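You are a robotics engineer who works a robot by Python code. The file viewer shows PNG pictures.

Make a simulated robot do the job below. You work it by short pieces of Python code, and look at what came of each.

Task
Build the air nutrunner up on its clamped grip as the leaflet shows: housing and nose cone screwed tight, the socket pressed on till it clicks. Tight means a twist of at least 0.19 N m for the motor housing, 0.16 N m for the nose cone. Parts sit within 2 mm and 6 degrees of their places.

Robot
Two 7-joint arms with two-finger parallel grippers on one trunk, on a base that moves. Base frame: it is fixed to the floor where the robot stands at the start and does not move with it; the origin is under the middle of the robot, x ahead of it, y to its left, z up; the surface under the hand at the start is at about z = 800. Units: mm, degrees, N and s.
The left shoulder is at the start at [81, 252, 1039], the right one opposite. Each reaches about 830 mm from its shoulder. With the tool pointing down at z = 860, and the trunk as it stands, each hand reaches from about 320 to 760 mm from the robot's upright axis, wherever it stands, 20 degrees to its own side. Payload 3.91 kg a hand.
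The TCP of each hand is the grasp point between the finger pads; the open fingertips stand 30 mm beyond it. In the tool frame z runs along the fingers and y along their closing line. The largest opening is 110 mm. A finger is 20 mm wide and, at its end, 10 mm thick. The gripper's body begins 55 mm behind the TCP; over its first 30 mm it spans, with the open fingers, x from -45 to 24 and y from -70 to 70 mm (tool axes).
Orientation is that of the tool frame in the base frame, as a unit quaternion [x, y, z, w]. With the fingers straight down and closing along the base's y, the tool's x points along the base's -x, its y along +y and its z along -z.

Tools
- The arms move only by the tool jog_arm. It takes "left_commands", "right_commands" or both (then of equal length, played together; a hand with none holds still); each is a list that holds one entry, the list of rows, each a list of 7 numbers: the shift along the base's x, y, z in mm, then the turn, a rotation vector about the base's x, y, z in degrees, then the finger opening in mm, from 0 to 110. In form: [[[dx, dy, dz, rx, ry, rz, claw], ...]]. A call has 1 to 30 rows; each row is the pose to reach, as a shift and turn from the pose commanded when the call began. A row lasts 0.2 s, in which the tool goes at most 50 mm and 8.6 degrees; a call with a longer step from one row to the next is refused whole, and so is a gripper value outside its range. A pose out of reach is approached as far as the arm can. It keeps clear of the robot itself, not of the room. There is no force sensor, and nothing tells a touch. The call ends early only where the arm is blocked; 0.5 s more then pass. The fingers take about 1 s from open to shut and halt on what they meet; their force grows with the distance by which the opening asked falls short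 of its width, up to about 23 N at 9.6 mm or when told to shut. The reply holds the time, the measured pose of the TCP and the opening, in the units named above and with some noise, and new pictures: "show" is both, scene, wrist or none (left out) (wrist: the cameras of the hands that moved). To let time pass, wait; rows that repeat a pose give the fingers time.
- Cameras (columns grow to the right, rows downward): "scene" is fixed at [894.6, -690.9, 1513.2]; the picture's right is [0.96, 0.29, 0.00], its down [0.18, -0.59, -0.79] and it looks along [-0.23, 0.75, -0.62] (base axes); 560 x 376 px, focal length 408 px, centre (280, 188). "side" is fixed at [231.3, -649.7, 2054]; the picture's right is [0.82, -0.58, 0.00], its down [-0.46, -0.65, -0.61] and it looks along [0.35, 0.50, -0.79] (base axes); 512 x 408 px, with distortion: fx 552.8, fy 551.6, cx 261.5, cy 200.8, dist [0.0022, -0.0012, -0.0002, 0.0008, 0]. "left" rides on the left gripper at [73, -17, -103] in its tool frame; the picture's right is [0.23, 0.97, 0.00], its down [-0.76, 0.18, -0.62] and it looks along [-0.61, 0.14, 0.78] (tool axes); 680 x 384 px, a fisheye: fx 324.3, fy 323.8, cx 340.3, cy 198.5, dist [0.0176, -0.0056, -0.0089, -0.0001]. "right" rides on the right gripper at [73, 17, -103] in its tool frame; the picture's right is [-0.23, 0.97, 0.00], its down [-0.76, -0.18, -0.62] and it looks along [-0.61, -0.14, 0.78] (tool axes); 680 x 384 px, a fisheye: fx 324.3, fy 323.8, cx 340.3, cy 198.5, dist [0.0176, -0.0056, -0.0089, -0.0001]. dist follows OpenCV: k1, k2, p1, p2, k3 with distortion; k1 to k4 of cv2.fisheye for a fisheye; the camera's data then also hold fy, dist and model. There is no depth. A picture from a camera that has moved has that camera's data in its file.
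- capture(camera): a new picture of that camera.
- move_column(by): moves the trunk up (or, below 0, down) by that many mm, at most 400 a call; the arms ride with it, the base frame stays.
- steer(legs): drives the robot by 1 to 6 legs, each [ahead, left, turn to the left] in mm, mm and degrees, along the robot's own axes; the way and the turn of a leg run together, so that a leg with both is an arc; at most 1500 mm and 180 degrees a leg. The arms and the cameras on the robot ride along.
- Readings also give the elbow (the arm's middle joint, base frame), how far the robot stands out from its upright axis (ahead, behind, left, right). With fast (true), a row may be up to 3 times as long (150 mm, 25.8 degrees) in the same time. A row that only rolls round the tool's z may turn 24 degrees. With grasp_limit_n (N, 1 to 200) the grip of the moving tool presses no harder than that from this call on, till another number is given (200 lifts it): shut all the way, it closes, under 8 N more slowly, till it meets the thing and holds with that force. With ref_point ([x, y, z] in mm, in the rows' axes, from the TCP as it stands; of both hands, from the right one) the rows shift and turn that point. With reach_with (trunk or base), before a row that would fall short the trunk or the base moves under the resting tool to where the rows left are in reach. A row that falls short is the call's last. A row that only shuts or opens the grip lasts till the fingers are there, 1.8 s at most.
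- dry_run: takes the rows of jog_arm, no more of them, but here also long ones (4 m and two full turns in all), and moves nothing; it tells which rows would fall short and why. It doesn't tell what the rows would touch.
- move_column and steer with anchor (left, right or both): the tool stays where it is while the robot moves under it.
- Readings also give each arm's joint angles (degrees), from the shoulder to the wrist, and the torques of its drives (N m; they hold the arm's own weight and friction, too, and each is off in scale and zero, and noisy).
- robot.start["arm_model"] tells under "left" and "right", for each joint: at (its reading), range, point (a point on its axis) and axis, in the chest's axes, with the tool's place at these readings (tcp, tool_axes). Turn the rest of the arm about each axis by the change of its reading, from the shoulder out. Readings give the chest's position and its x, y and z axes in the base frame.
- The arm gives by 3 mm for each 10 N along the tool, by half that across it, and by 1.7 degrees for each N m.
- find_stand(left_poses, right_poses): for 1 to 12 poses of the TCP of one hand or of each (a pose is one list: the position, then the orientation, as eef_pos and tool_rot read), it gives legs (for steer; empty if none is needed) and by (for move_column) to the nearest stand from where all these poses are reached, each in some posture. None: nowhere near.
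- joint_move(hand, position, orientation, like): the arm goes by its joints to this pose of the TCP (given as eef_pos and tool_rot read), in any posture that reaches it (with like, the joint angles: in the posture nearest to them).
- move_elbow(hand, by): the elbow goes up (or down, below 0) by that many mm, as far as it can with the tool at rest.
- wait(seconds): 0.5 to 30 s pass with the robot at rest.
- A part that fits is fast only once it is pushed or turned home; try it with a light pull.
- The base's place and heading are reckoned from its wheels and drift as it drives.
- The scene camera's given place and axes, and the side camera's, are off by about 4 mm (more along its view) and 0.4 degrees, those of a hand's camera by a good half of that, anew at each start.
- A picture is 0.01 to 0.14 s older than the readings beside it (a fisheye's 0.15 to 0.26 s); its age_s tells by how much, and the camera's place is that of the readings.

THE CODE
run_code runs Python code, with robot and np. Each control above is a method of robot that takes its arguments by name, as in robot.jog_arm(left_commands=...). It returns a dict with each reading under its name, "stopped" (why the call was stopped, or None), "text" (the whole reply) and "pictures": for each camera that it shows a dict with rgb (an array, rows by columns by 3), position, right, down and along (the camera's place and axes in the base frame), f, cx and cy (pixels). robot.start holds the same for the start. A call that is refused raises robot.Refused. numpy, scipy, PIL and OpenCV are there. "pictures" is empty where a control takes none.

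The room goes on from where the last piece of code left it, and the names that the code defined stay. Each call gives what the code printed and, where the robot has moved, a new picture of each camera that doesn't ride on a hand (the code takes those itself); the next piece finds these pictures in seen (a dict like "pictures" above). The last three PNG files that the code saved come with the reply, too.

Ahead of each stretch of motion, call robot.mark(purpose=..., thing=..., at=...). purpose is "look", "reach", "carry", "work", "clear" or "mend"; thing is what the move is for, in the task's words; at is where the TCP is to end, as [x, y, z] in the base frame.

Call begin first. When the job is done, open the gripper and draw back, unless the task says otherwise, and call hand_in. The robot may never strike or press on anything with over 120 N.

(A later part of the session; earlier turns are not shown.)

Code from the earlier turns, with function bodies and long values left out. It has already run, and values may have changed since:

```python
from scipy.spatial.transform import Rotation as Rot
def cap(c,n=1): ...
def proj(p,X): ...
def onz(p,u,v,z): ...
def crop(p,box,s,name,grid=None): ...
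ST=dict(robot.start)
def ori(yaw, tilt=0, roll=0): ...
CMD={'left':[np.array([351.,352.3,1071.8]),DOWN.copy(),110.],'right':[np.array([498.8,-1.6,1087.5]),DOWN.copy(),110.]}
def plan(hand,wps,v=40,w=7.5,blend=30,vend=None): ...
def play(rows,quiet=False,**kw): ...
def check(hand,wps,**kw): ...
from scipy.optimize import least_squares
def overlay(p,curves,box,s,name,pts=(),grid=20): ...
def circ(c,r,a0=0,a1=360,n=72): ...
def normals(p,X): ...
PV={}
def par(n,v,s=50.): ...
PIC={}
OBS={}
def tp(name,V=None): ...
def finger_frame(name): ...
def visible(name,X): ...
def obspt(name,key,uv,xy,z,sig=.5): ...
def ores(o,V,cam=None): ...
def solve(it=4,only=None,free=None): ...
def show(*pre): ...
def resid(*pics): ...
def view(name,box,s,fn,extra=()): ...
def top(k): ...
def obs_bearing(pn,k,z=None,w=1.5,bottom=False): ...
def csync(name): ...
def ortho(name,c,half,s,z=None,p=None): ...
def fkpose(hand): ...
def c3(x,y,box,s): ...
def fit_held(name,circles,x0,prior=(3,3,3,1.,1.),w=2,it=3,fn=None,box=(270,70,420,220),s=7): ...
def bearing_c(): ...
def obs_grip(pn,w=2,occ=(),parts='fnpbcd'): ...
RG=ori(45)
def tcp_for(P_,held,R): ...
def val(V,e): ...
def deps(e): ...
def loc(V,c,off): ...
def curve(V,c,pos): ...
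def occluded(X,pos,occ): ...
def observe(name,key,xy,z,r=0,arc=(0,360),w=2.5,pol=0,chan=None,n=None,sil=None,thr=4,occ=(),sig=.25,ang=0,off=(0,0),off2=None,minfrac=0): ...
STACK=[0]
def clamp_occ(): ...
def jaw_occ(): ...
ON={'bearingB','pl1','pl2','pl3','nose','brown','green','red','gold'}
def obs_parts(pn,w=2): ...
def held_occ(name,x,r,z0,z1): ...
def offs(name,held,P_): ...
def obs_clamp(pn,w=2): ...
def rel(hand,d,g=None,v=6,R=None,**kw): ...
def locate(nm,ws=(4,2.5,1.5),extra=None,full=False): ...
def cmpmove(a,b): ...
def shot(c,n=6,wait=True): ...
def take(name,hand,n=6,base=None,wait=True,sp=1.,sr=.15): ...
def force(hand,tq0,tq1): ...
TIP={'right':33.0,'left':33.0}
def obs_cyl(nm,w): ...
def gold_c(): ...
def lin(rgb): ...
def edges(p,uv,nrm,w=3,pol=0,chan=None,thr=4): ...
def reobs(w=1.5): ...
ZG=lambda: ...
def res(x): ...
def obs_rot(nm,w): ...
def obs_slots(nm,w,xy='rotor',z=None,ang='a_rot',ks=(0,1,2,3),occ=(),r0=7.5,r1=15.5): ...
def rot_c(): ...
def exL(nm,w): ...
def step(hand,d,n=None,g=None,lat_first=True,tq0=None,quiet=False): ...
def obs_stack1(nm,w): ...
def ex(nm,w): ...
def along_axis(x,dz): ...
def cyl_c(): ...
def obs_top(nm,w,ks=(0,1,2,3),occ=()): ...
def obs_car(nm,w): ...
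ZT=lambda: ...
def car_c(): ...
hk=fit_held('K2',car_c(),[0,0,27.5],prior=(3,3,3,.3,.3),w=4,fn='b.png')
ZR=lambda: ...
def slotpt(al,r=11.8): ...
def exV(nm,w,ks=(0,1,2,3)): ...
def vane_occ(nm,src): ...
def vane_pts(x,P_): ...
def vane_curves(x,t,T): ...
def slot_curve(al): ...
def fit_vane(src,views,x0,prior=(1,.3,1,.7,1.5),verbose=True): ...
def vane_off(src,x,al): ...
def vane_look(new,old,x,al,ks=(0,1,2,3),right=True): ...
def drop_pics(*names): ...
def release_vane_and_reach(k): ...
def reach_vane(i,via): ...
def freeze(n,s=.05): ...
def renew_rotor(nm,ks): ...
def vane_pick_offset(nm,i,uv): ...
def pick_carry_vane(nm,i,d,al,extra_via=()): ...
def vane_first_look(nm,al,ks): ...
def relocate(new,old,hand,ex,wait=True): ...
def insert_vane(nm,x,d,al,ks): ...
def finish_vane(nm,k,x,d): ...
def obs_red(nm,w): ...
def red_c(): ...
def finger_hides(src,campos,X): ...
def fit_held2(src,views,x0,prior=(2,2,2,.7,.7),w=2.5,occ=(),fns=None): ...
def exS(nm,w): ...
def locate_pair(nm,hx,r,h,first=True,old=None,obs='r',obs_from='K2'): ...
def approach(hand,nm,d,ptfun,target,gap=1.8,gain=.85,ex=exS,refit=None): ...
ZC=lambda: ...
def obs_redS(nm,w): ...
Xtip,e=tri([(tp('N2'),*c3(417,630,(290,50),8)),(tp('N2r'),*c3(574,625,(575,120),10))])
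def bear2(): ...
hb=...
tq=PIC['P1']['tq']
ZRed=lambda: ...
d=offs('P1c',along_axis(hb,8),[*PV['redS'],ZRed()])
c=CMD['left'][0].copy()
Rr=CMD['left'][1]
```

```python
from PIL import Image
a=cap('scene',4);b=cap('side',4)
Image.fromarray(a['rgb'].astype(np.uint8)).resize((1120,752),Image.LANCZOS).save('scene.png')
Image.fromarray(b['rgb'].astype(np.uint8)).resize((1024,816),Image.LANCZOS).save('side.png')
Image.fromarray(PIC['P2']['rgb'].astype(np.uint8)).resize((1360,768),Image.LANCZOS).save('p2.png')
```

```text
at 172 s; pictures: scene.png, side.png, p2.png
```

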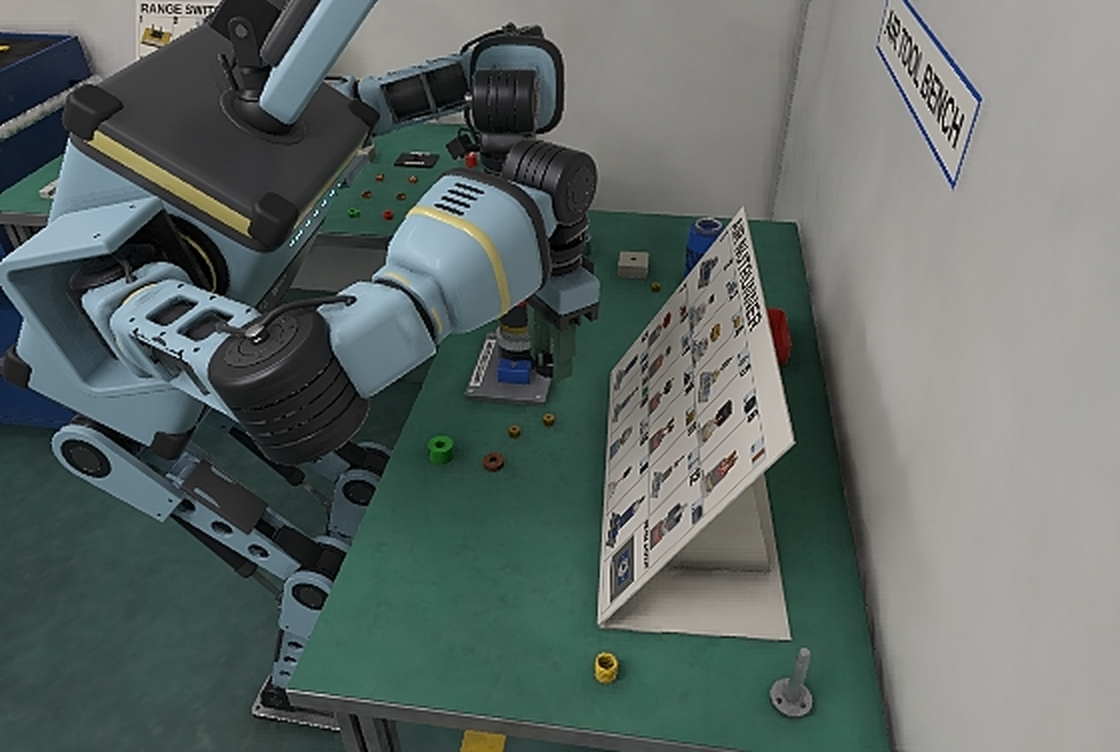

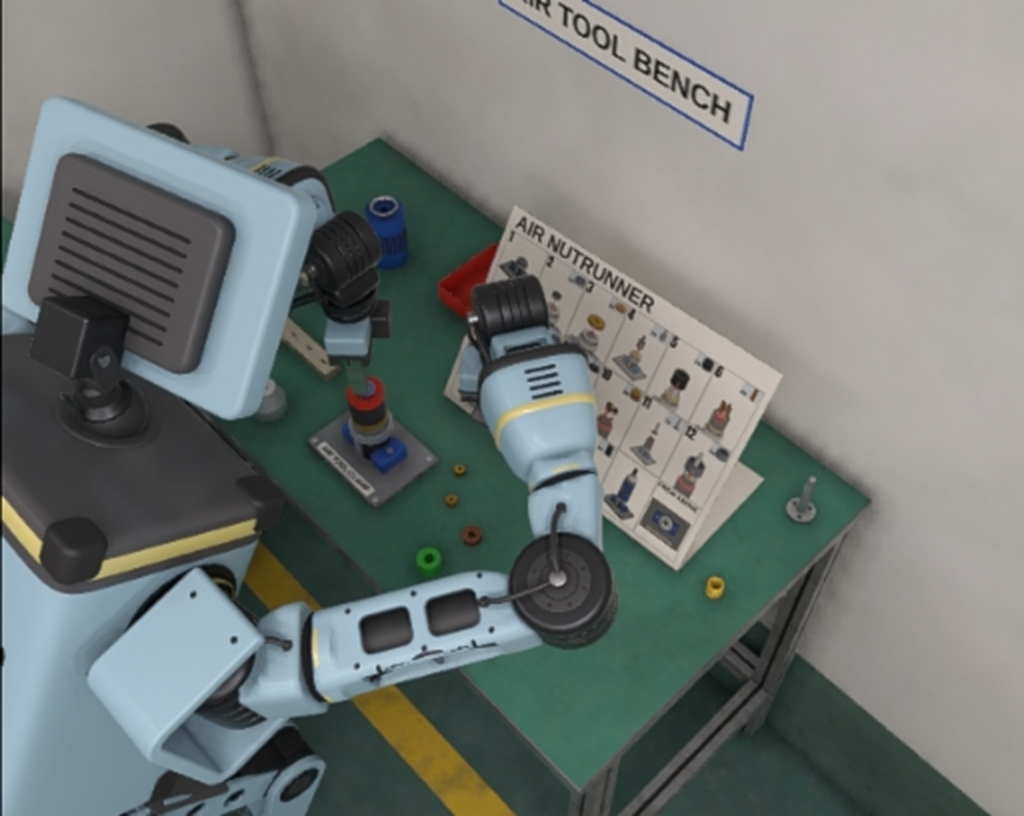

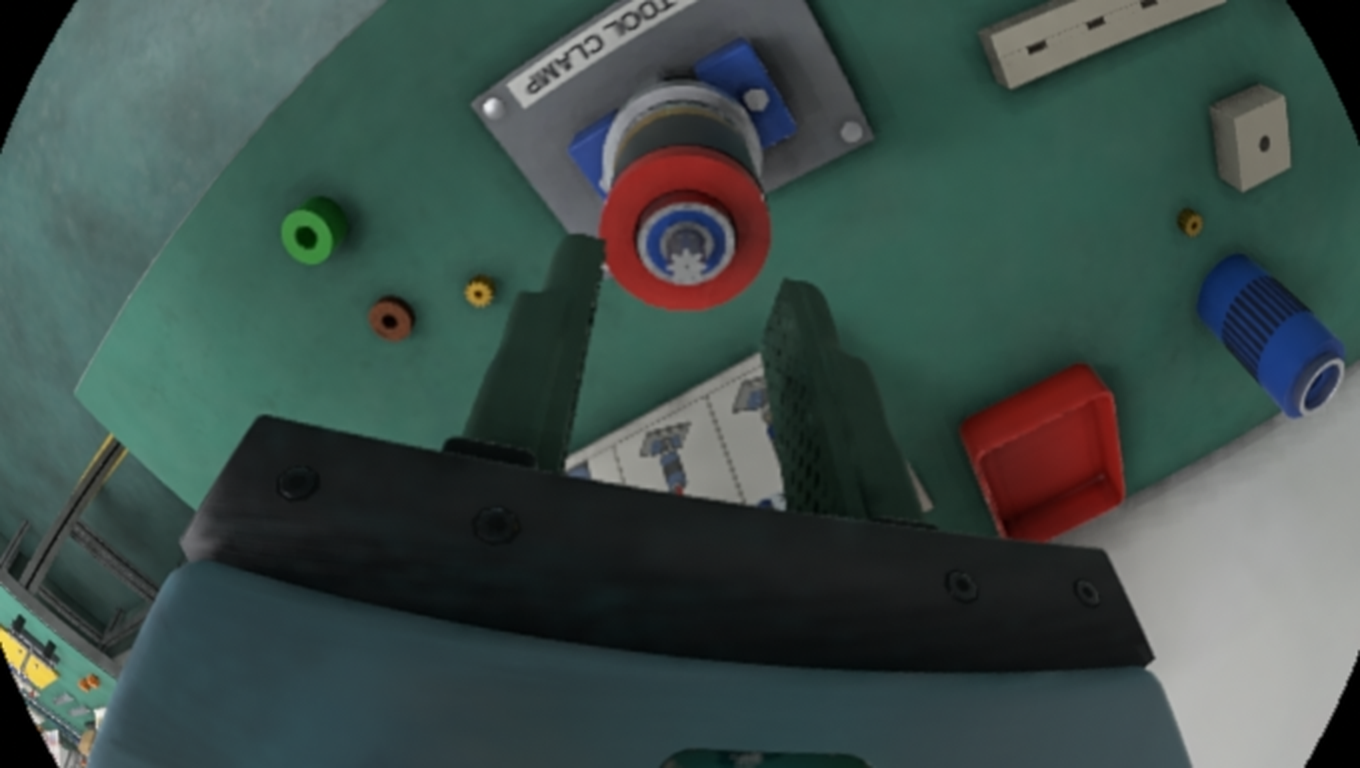

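```python
q=tp('P2')
crop(q,(560,30,680,220),6,'a.png',grid=10)
print('pl3',PV['pl3'],onz(q,594.7,111.2,810),'block',[onz(q,u,v,830).round(0) for u,v in [(613,56),(641,48),(645,83),(622,95)]])
print('housing top',onz(q,660,190,901),'base',onz(q,620,150,800))
print({k:PV[k].round(2).tolist() for k in PV if k.startswith(('h_','r_')) })
print(hk, Xtip, PV['beS'],PV['redS'],PV['grip'],ON)
print(ST['left_joint angles'],ST['right_joint angles'])
crop(PIC['K2'],(270,70,420,220),7,'b.png',grid=10)
```

```text
pl3 [704.6 453.5] [702.8 450.7 810. ] block [array([628., 463., 830.]), array([626., 514., 830.]), array([671., 523., 830.]), array([678., 479., 830.])]
housing top [774.9 504.5 901. ] base [787.  515.5 800. ]
{'h_bearingA': [9.09], 'r_bearingA': [12.89], 'h_bearingB': [8.27], 'r_bearingB': [13.0], 'h_gold': [9.67], 'r_gold': [24.02], 'h_green': [20.34], 'r_green': [15.48], 'h_brown': [8.8], 'r_brown': [12.81], 'h_carrier': [6.13], 'r_carrier': [18.96], 'h_cyl': [36.9], 'r_cyl': [23.69], 'h_pl1': [10.78], 'r_pl1': [7.0], 'h_pl2': [10.83], 'r_pl2': [7.0], 'h_pl3': [8.5], 'r_pl3': [7.0], 'h_red': [9.72], 'r_red': [23.84], 'h_grip': [80.43], 'r_grip': [24.59], 'h_nose': [48.29], 'r_nose': [13.0], 'h_socket': [28.45], 'r_socket': [8.0], 'h_ring': [27.47], 'r_ring': [22.0], 'h_pl': [10.86], 'h_bo': [12.4], 'r_bo': [4.65], 'h_hex': [38.68], 'r_hex': [4.36], 'r_nt': [16.44], 'r_ph': [2.54], 'h_goldS': [9.5], 'h_rotor': [60.43], 'h_rtip': [88.75], 'r_rotor': [16.41], 'h_rblk': [23.87], 'r_slot': [6.3], 'h_vane': [39.4], 'h_rotS': [45.79], 'h_tipS': [74.0], 'h_cylS': [46.35], 'h_pin': [21.51], 'h_redS': [55.24], 'h_beS': [59.64]}
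[-0.4 -0.1 27.8  0.1 -1.3] [564.1 184.2 953.8] [564.7 183.9] [564.2 183.8] [564.2 183.8] {'pl2', 'nose', 'brown', 'pl1', 'green', 'pl3'}
[138.1, 12.5, -82.3, 98.3, -74.1, 98.6, -137.7] [136.7, 40.5, -85.1, 99.9, -77.3, 101.7, -158.9]
at 172 s; pictures: a.png, b.png
```

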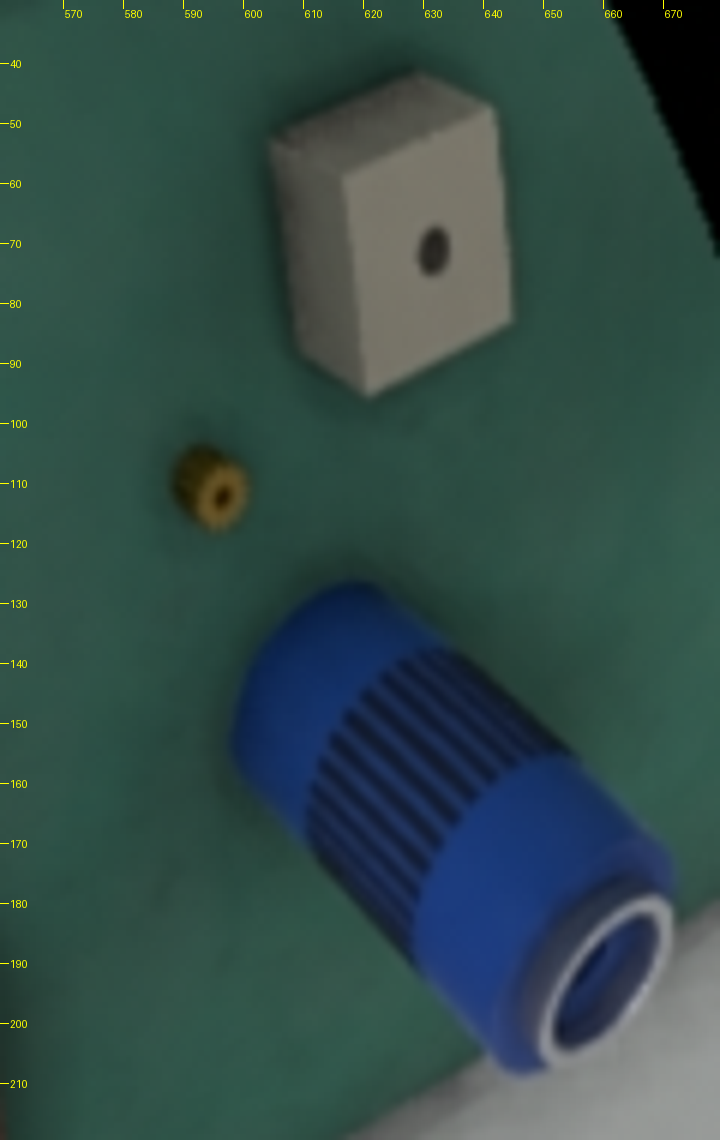

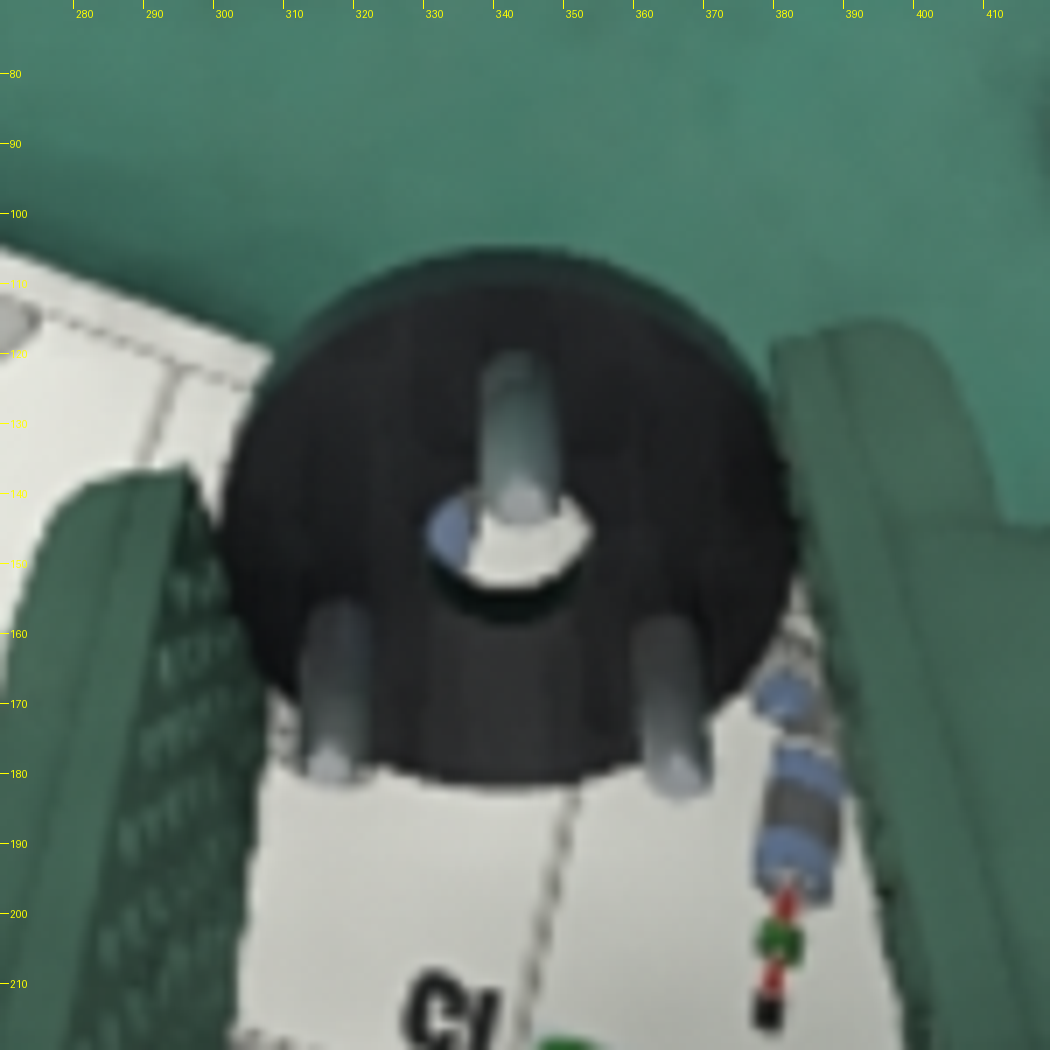

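```python
csync('P2');STACK[0]=62
R3=ori(20)
tcpK=tcp_for([564.1,184.1,968.0],along_axis(hk,5.2),RG);print(tcpK)
p3=np.r_[PV['pl3'],893.]
Lw=[((600,280,1000),ori(-20),34),(p3+[0,0,35],R3,26),(p3,R3,26)]
check('left',Lw)
Lr=plan('left',Lw)
Rr=[tuple(CMD['right'])]*3+plan('right',[(tcpK+[25,-40,3],RG,None),(tcpK,RG,None)])
print(len(Lr),len(Rr))
robot.mark(purpose='carry',thing='planet carrier',at=tcpK.round(1).tolist())
play({'left':Lr,'right':Rr})
take('K3','right');take('K3l','left',wait=False)
held_occ('K3',hk,19,hk[2]-16,hk[2]+5.2)
locate('K3',ws=(6,4,2.5,1.5),extra=exS);show('d_K3')
view('K3',(150,0,530,260),3,'a.png')
crop(PIC['K3l'],(150,0,600,300),3,'b.png',grid=20)
```

```text
[ 563.7  183.8 1001. ]
10 rows; every row is in reach
10 10
left t 174.9 pos [707.7 453.8 891.2] meas-cmd [3.14, 0.27, -1.8] drot [0.38, -0.17, 0.17] open 25.9 q [129.0, 34.0, -93.0, 74.0, -86.0, 92.0, -129.0]
right t 174.9 pos [ 564.4  182.7 1001.1] meas-cmd [0.75, -1.15, 0.13] drot [-0.15, 0.06, 0.18] open 36.0 q [141.0, 14.0, -84.0, 99.0, -72.0, 98.0, -128.0]
d_K3 [-0.28, -0.26, 0.12, 0.0, 0.04, 0.08] +- [0.23, 0.23, 0.22, 0.08, 0.07, 0.06]
at 175 s; pictures: scene, side, a.png, b.png
```

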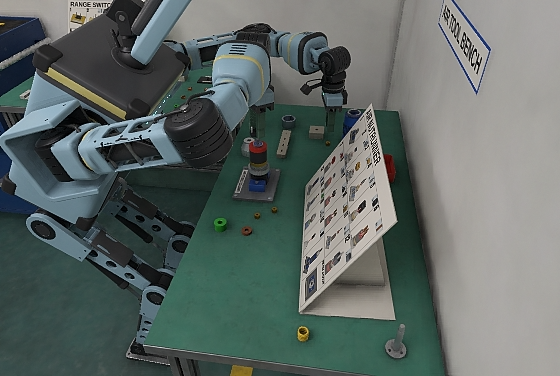

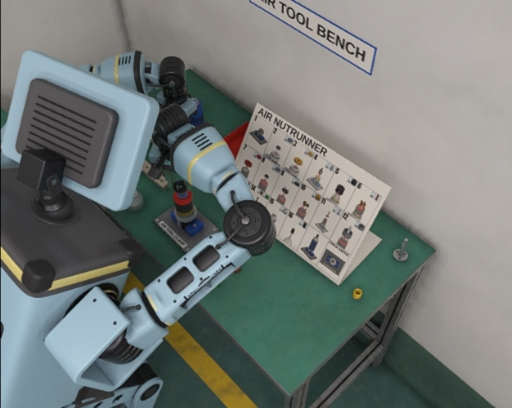

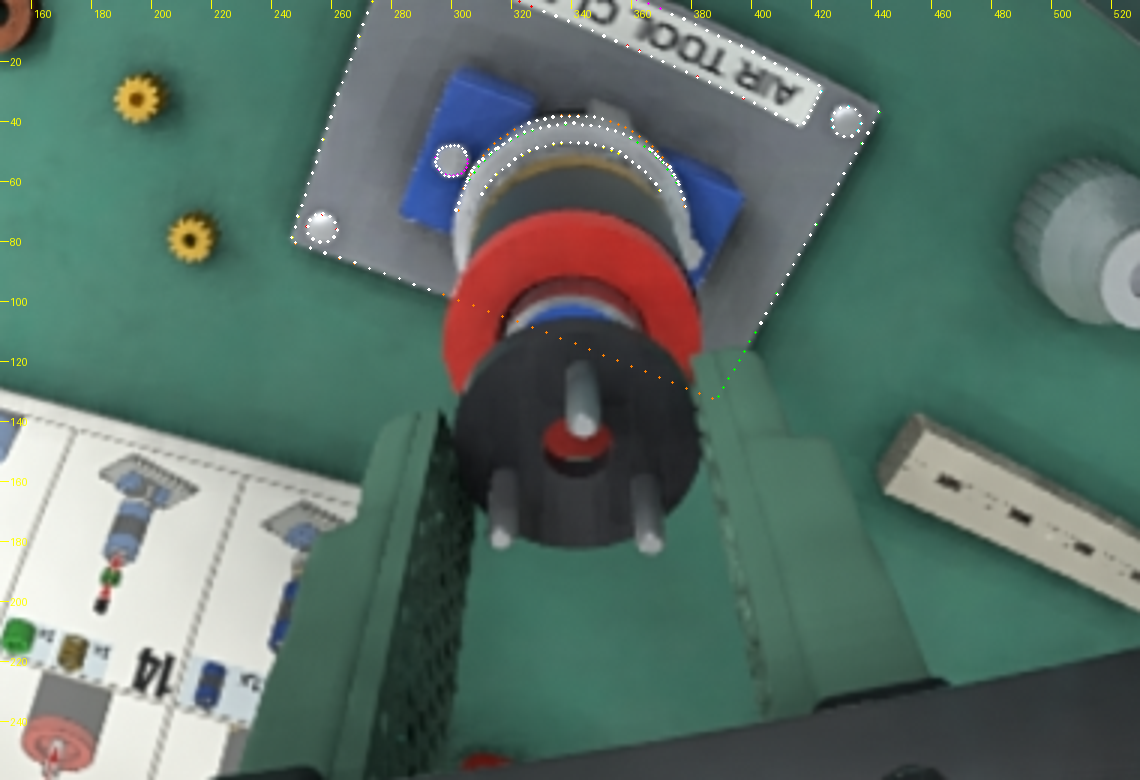

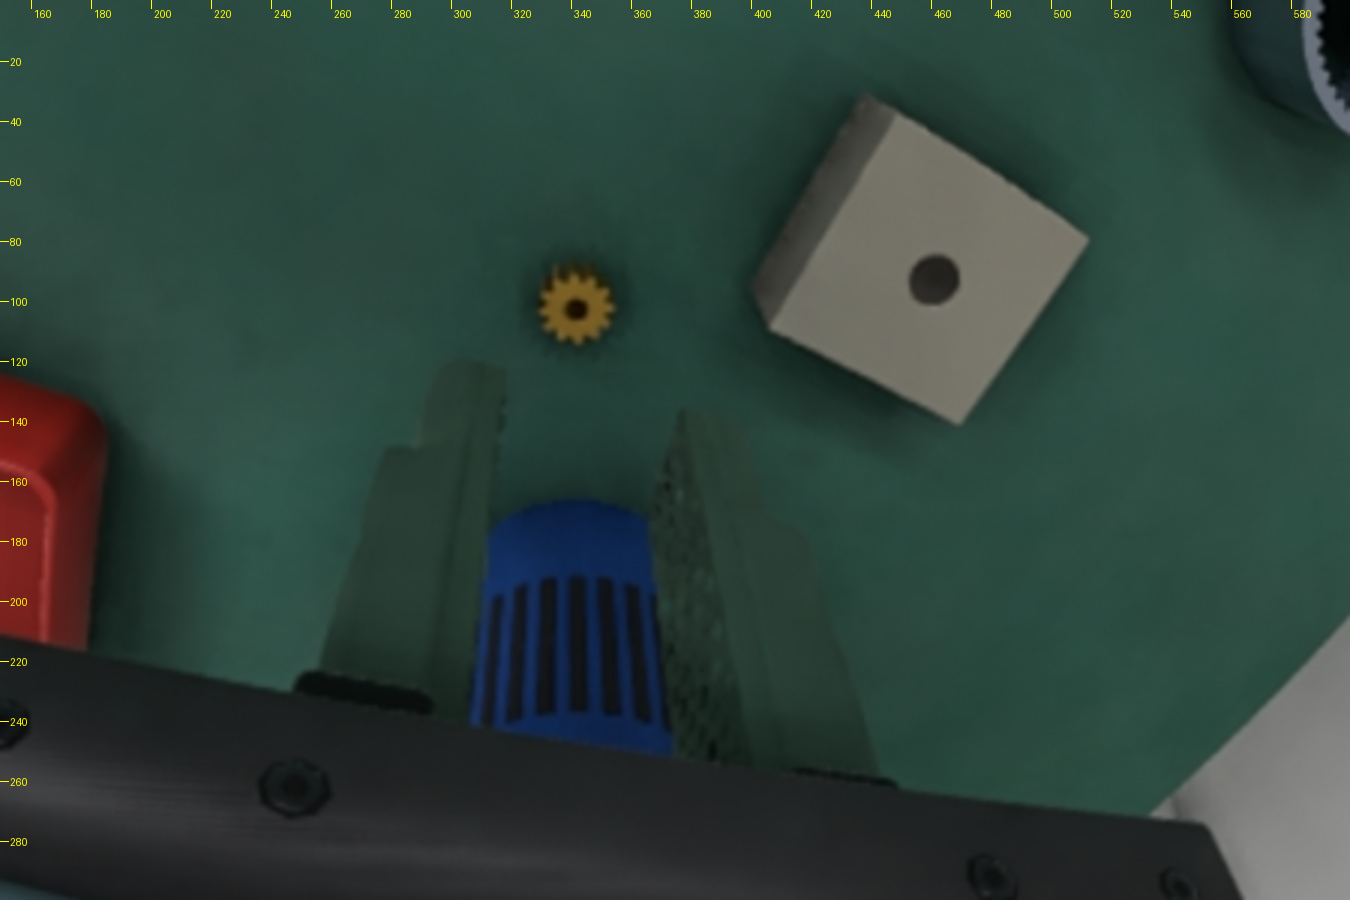

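```python
def car_c2(): return [(19.05,0,(120,240),dict(chan=(0,1,0),pol=1)),(19.05,5.2,(-70,70),dict(pol=1)),(5.5,5.2,(110,250),dict(chan=(-1,0,0)))]
hk3=fit_held('K3',car_c2(),hk,prior=(1,1,1,.7,.7),fn='a.png',box=(285,90,400,200),s=9)
hk2=fit_held('K2',car_c2()[:2]+[(5.5,5.2,(110,250),dict(pol=-1)),(5.5,0,(40,75),dict(pol=-1)),(5.5,0,(-75,-40),dict(pol=-1))],hk,prior=(1,1,1,.7,.7),fn='b.png',box=(285,90,400,200),s=9)
for x in (hk,hk2,hk3): d=offs('K3',along_axis(x,5.2),Xtip)
```

```text
held [-0.24, -0.07, 27.55, 0.3, -1.07] [(30, -0.07), (30, 0.03), (12, 0.29)]
held [-0.34, -0.09, 27.62, 0.22, -0.84] [(30, -0.06), (36, -0.02), (12, 0.23), (8, 0.66), (8, 0.57)]
target-held [0.74, 0.53, -15.04] tool [-0.84, -0.19, 15.04] tilt [0.07, 0.24] tcp [ 562.8  183.2 1001.8]
target-held [0.82, 0.56, -15.19] tool [-0.92, -0.22, 15.19] tilt [0.07, 0.24] tcp [ 562.8  183.2 1001.8]
target-held [0.88, 0.61, -15.26] tool [-0.99, -0.23, 15.26] tilt [0.07, 0.24] tcp [ 562.8  183.2 1001.8]
at 175 s; pictures: a.png, b.png
```

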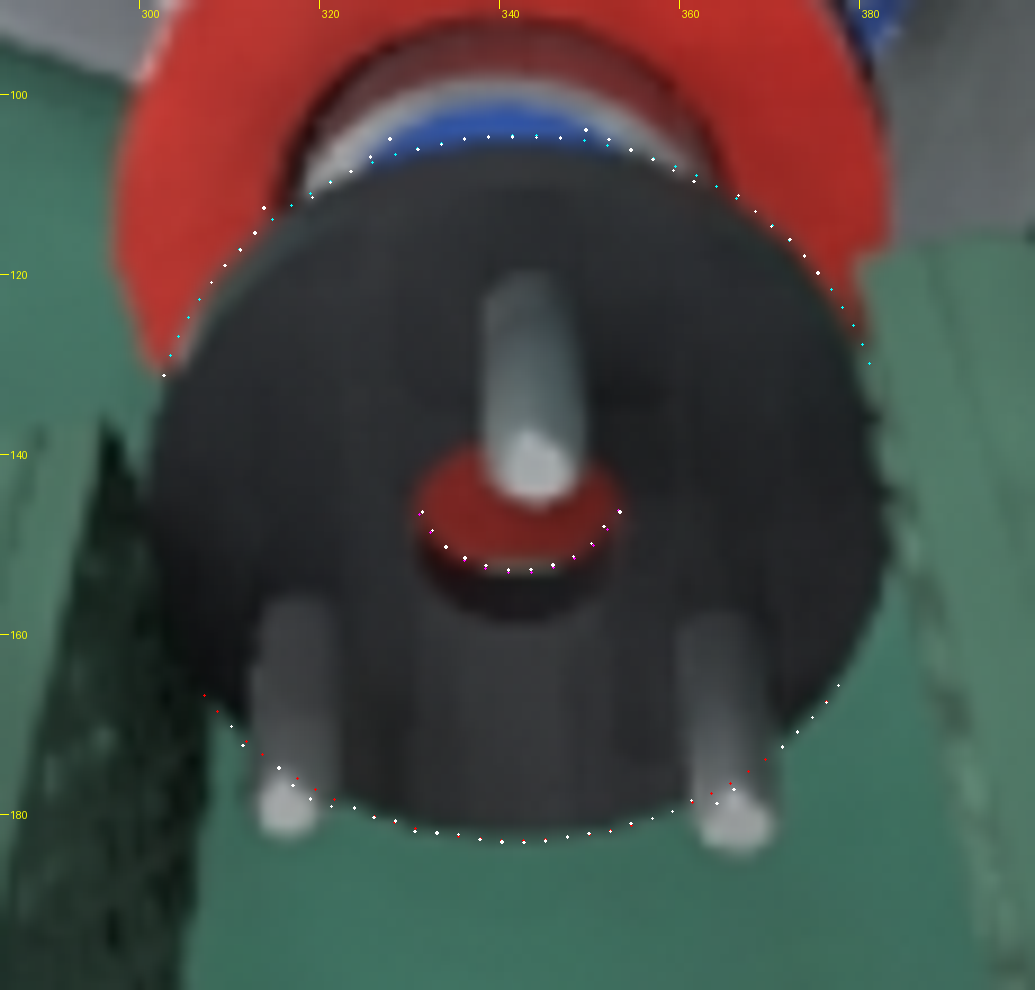

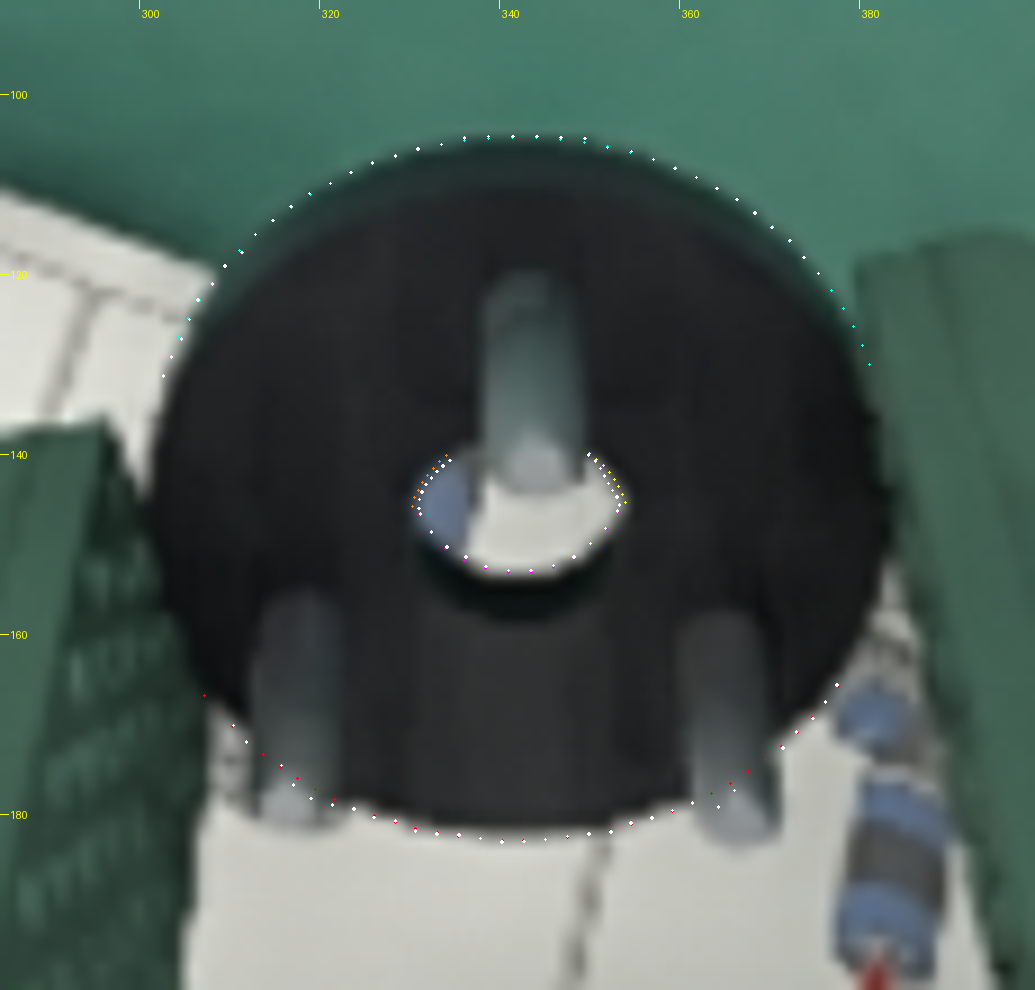

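```python
hk=(hk2+hk3)/2
d=offs('K3',along_axis(hk,5.2),Xtip)
held_occ('K3',hk,19,hk[2]-16,hk[2]+5.2)
def exS2(nm,w):
    held_occ(nm,hk,19,hk[2]-16,hk[2]+5.2);exS(nm,w)
d=approach('right','K3',d,along_axis(hk,5.2),Xtip,gap=2.0,gain=.85,ex=exS2)
q=tp('K3a')
overlay(q,[circ(Xtip,5),circ((564.2,183.8,ZRed()),23.84)],(285,85,400,200),9,'a.png')
```

```text
target-held [0.85, 0.59, -15.22] tool [-0.96, -0.23, 15.23] tilt [0.07, 0.24] tcp [ 562.8  183.2 1001.8]
asked [0.72, 0.5, -13.22] moved [0.73, -0.04, -12.57] force [ 0.1 -0.7  0.4]
vision [  0.93   0.33 -13.03] fk [  0.73  -0.06 -12.57] read [ -0.6   1.7 -14.4] cam [  0.5   0.6 -13. ] cmd [  0.72   0.5  -13.22]
target-held [-0.05, 0.29, -2.2] tool [-0.16, 0.23, 2.2] tilt [0.01, 0.2] tcp [563.8 183.6 988.7]
at 177 s; pictures: scene, side, a.png
```

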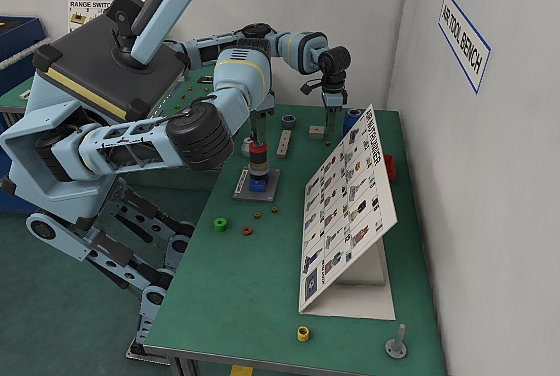

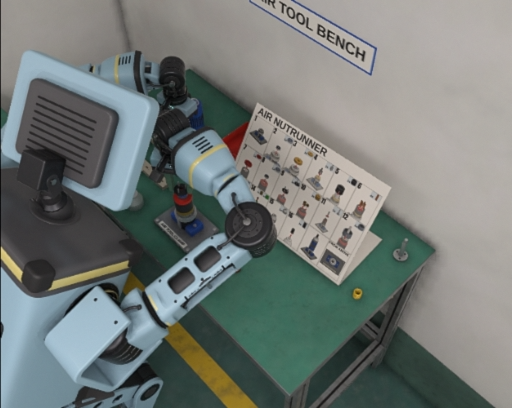

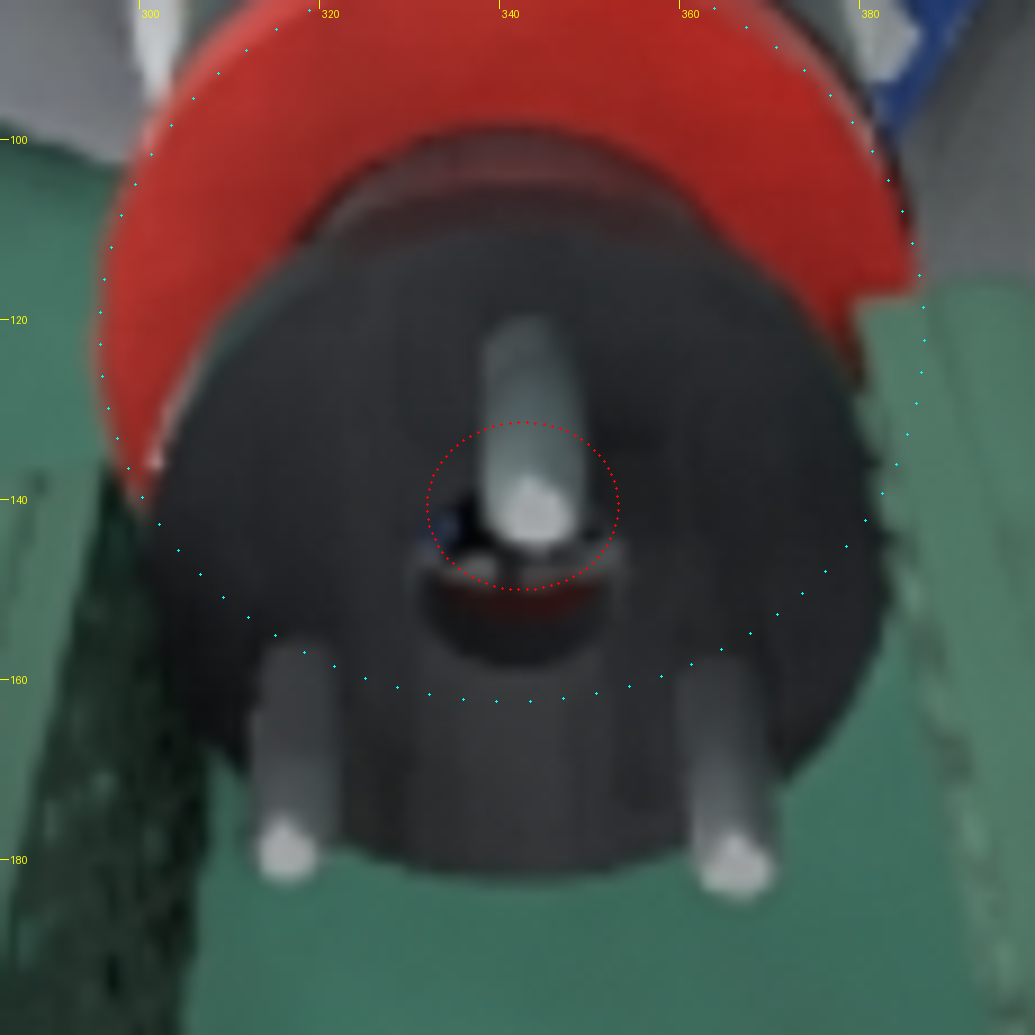

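```python
tq=PIC['K3a']['tq']
m,F=step('right',[0,.2,-6.5],tq0=tq)
tot=m[2]
if F[2]<3.5 and abs(m[2]+6.5)<1.2:
    rem=(ZG()+PV['h_beS'][0])-(953.8+2.2+tot)
    print('remaining',rem)
    m,F=step('right',[0,0,rem+.3],tq0=tq)
relocate('K3b','K3a','right',exS2)
offs('K3b',along_axis(hk,5.2),[564.2,184,ZG()+PV['h_beS'][0]])
x=fit_held('K3b',[(19.05,0,(120,240),dict()),(19.05,5.2,(-60,60),dict(chan=(1,0,0),pol=1))],hk,prior=(1,1,1,.7,.7),fn='a.png',box=(285,85,400,200),s=9)
```

```text
asked [0.0, 0.2, -6.5] moved [-0.04, 0.58, -7.93] force [0.4 0.7 0. ]
vision [-0.09  0.77 -7.78] fk [-0.04  0.58 -7.93] read [ 0.9  0.7 -7.4] cam [ 0.8 -0.4 -8.4] cmd [ 0.   0.2 -6.5]
target-held [0.16, -0.65, -8.59] tool [0.38, -0.59, 8.59] tilt [0.03, 0.2] tcp [563.7 184.3 981. ]
held [-0.17, -0.11, 27.63, 0.3, -1.81] [(32, -0.04), (32, 0.0)]
at 179 s; pictures: scene, side, a.png
```

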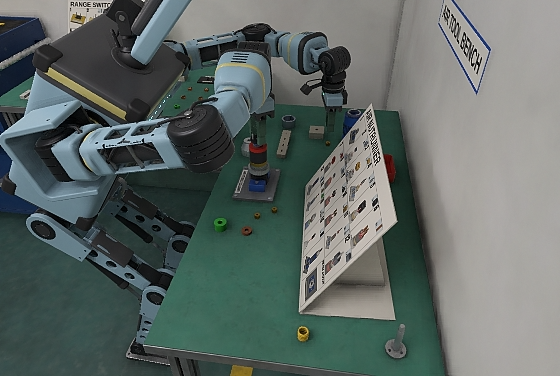

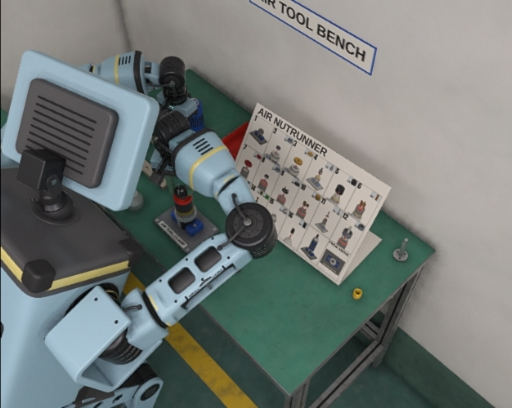

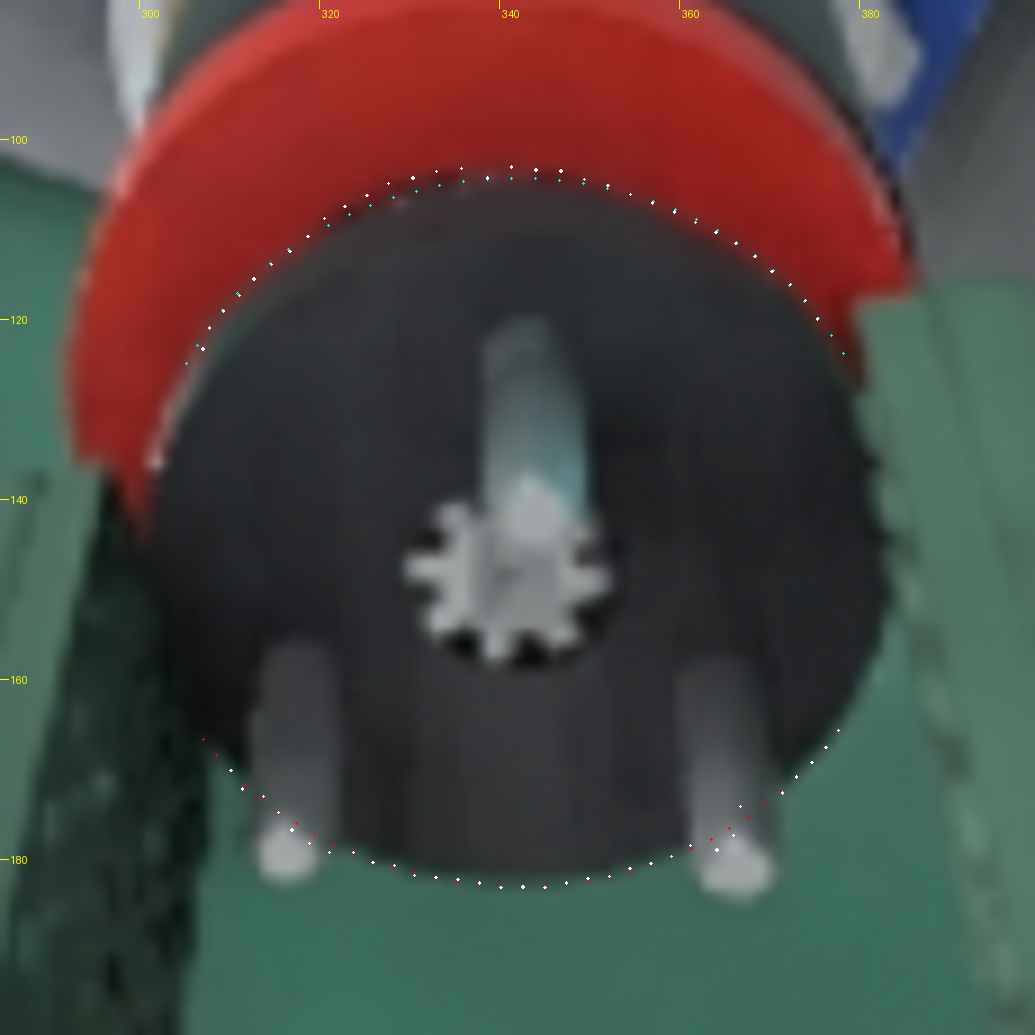

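```python
m,F=step('right',[.1,-.45,-8.4],tq0=tq)
robot.mark(purpose='clear',thing='planet carrier',at=(CMD['right'][0]+[0,0,24]).round(1).tolist())
c,Rr,g=CMD['right']
play({'right':[(c,Rr,44),(c,Rr,46),(c+[0,0,6],Rr,46),(c+[0,0,16],Rr,46),(c+[0,0,24],Rr,46)]})
PIC['K3b']['occ']=[]
def exS3(nm,w): PIC[nm]['occ']=[];exS(nm,w)
STACK[0]=66
relocate('K4','K3b','right',exS3)
q=tp('K4');zc=ZG()+PV['h_beS'][0]
overlay(q,[circ(Xtip,5),circ((564.2,183.9,zc+5.2),19.05),circ((564.2,183.9,zc),19.05,180,270)]+[circ((564.2+12.3*np.cos(np.radians(a)),183.9+12.3*np.sin(np.radians(a)),zc+20.8),1.4,n=16) for a in (209,89,-31)],(285,70,400,185),9,'a.png')
```

```text
asked [0.1, -0.45, -8.4] moved [-0.56, -0.46, -7.41] force [ 1.  -0.9  0.2]
right t 181.8 pos [565.3 184.4 994.9] meas-cmd [0.83, 0.3, -1.95] drot [-0.15, 0.06, 0.18] open 45.8 q [140.0, 14.0, -84.0, 99.0, -72.0, 98.0, -128.0]
vision [ 0.7  -0.84 16.2 ] fk [ 0.94 -0.23 16.45] read [ 0.5 -0.7 15.6] cam [ 0.3  0.3 17. ] cmd [ 0.1  -0.45 15.6 ]
at 182 s; pictures: scene, side, a.png
```

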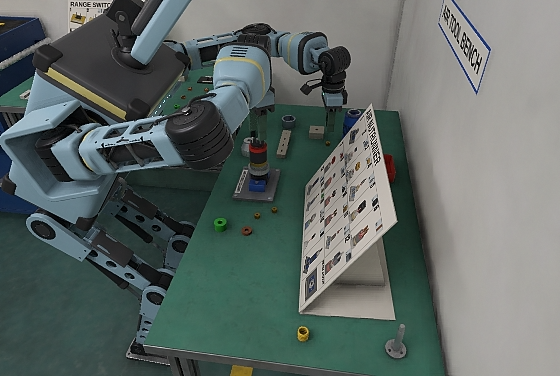

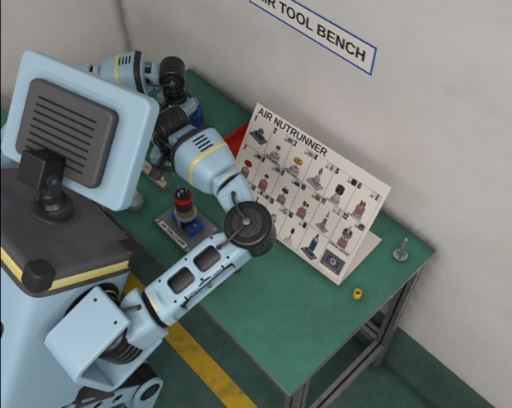

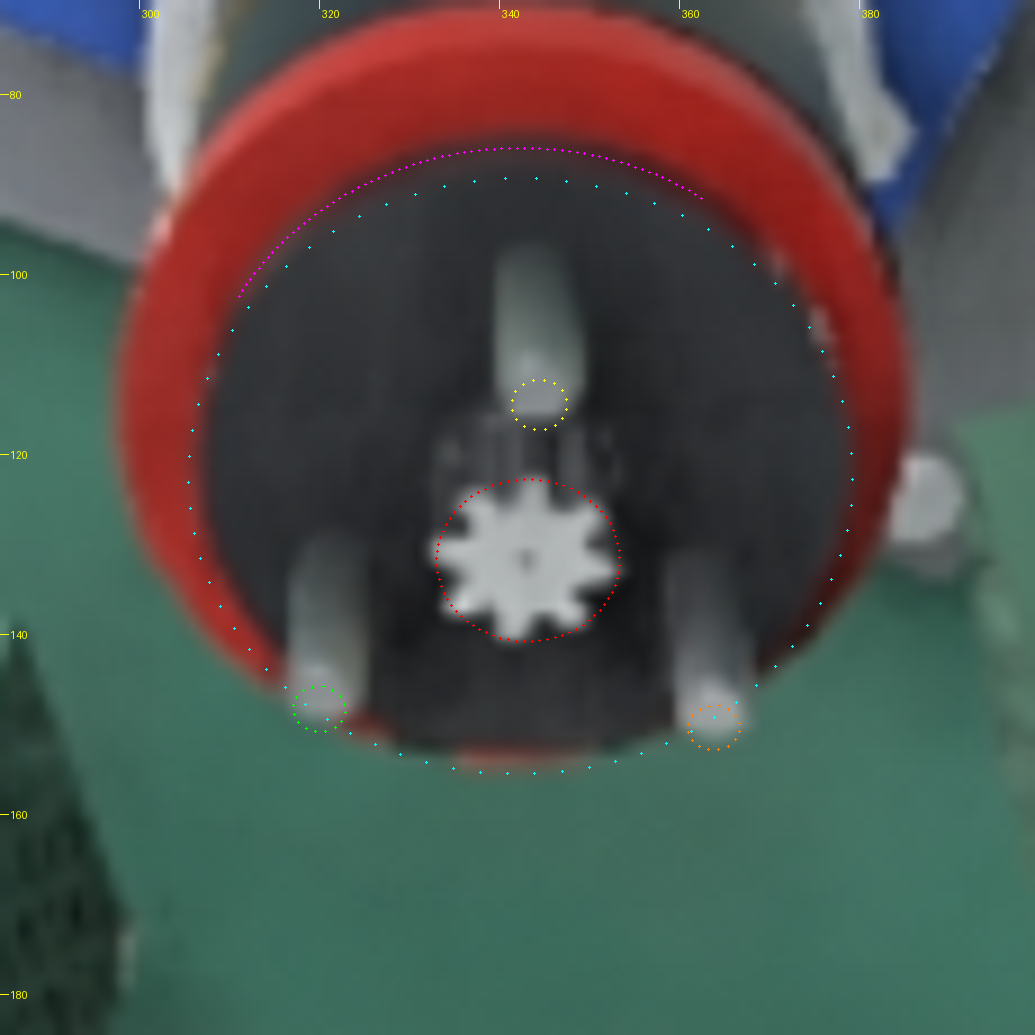

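```python
def init_from(new,old):
    P0=PIC[old];t0,T0=finger_frame(old);f0,F0=P0['fk'];f1,F1=PIC[new]['fk']
    want_t=t0+(f1-f0);want_T=F1@F0.T@T0
    for i in range(3):
        t,T=finger_frame(new);PV['d_'+new][3:]+=np.degrees(Rot.from_matrix(want_T@T.T).as_rotvec());t,T=finger_frame(new);PV['d_'+new][:3]+=want_t-t
print('read',finger_frame('K3l')[0],'fk',PIC['K3l']['fk'][0],'cmd',CMD['left'][0])
init_from('K3l','P2');print('via fk',finger_frame('K3l')[0],PV['d_K3l'])
def find_planet(nm,uv,z=None,fn=None):
    q=tp(nm);z=ZT()+10 if z is None else z
    c=onz(q,*uv,z)
    for it in range(3):
        X=circ(c,2.55,n=24);u,nr=normals(q,X);out=proj(q,X+.05*(X-c))-u;nr*=np.sign((out*nr).sum(1))[:,None]
        e,ok,b=edges(PIC[nm],u,nr,1.8,1,None,4)
        c[:2]=least_squares(lambda v:((proj(q,circ(np.r_[v[:2],z],v[2],n=24))-e)*nr).sum(1)[ok],np.r_[c[:2],2.55],loss='cauchy',f_scale=.4).x[:2]
    if fn:
        u=proj(q,c[None])[0].round().astype(int);overlay(q,[circ(c,2.55,n=24),circ(c,7.3),circ(c-[0,0,10],7.3)],(u[0]-30,u[1]-30,u[0]+30,u[1]+30),12,fn,[e[ok]])
    return c
c3_=find_planet('K3l',(341.8,102.5),fn='a.png');print(c3_,PV['pl3'])
t,T=finger_frame('K3l');print('tool',(c3_-t)@T)
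q=tp('K3l');print('block',[onz(q,u,v,826).round(0) for u,v in [(406,109),(448,37),(512,79),(469,141)]],onz(q,400,96,800),onz(q,438,31,800))
```

```text
read [703.8 453.6 893.5] fk [708.  453.4 891.3] cmd [704.6 453.5 893. ]
via fk [705.3 455.  893.1] [ 1.5  1.4 -0.3  0.1 -0.   0. ]
[705.2 454.8 810.4] [704.6 453.5]
tool [ 0.6 -0.3 82.7]
block [array([682., 483., 826.]), array([636., 475., 826.]), array([629., 521., 826.]), array([675., 529., 826.])] [683.6 485.1 800. ] [636.1 477.4 800. ]
at 182 s; pictures: a.png
```

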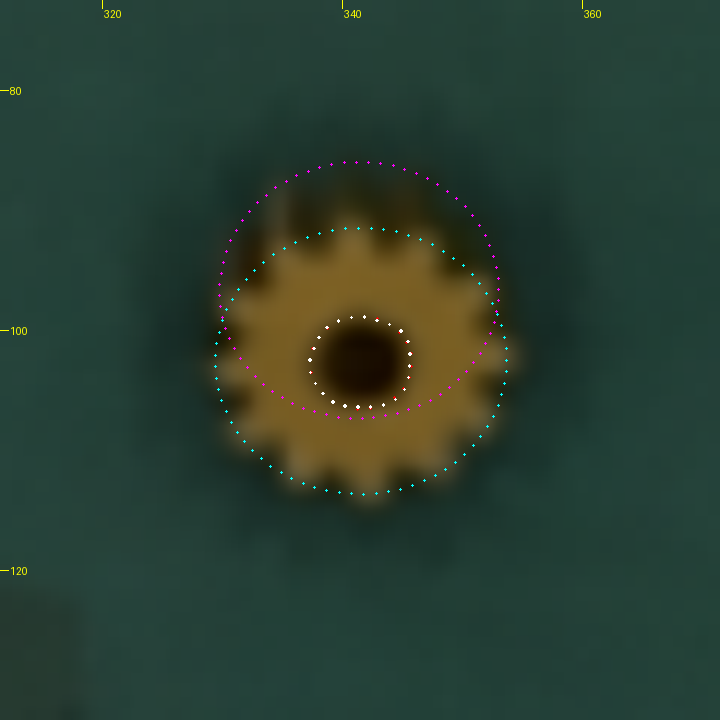

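```python
csync('K3l');csync('K4');ON.discard('pl3')
R3=ori(20);R2=ori(29)
pg=np.r_[c3_[:2],ZT()+3.3+TIP]
p2=np.r_[PV['pl2'],893.]
Rw=[((598,140,1003),ori(40),38),(p2+[0,0,40],R2,26),(p2,R2,26)]
check('right',Rw)
Lr=plan('left',[(pg,R3,24)],v=25);Lr+=[(pg,R3,16),(pg,R3,9),(pg,R3,9)]
Rr=plan('right',Rw);print(len(Lr),len(Rr))
robot.mark(purpose='reach',thing='planet gear',at=pg.round(1).tolist())
play({'left':Lr,'right':Rr})
take('G1','left');take('G1r','right',wait=False);init_from('G1','K3l');init_from('G1r','K4')
print(finger_frame('G1')[0])
crop(PIC['G1'],(280,80,400,200),8,'a.png',grid=10)
crop(PIC['G1r'],(200,0,680,280),2,'b.png',grid=20)
```

```text
Traceback (most recent call last):
  File "code102", line 4, in <module>
    pg=np.r_[c3_[:2],ZT()+3.3+TIP]
                     ~~~~~~~~^~~~
TypeError: unsupported operand type(s) for +: 'float' and 'dict'
at 182 s; pictures: none, as the robot has not moved
```

```python
print(TIP)
pg=np.r_[c3_[:2],ZT()+3.3+31.6]
p2=np.r_[PV['pl2'],893.]
Rw=[((598,140,1003),ori(40),38),(p2+[0,0,40],R2,26),(p2,R2,26)]
check('right',Rw)
Lr=plan('left',[(pg,R3,24)],v=25);Lr+=[(pg,R3,16),(pg,R3,9),(pg,R3,9)]
Rr=plan('right',Rw);print(len(Lr),len(Rr))
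robot.mark(purpose='reach',thing='planet gear',at=pg.round(1).tolist())
play({'left':Lr,'right':Rr})
take('G1','left');take('G1r','right',wait=False);init_from('G1','K3l');init_from('G1r','K4')
print(finger_frame('G1')[0])
crop(PIC['G1'],(280,80,400,200),8,'a.png',grid=10)
crop(PIC['G1r'],(200,0,680,280),2,'b.png',grid=20)
```

```text
{'right': np.float64(31.618381143514625), 'left': 31.6}
6 rows; every row is in reach
6 6
left t 184.1 pos [707.8 453.5 833. ] meas-cmd [2.63, -1.3, -2.31] drot [-0.13, 0.09, -0.3] open 12.5 q [124.0, 34.0, -94.0, 74.0, -88.0, 86.0, -130.0]
right t 184.1 pos [640.9  88.2 890.3] meas-cmd [1.13, 0.51, -2.7] drot [-0.37, 0.5, -0.15] open 25.7 q [130.0, 31.0, -92.0, 104.0, -84.0, 90.0, -126.0]
[705.3 454.7 835.3]
at 185 s; pictures: scene, side, a.png, b.png
```

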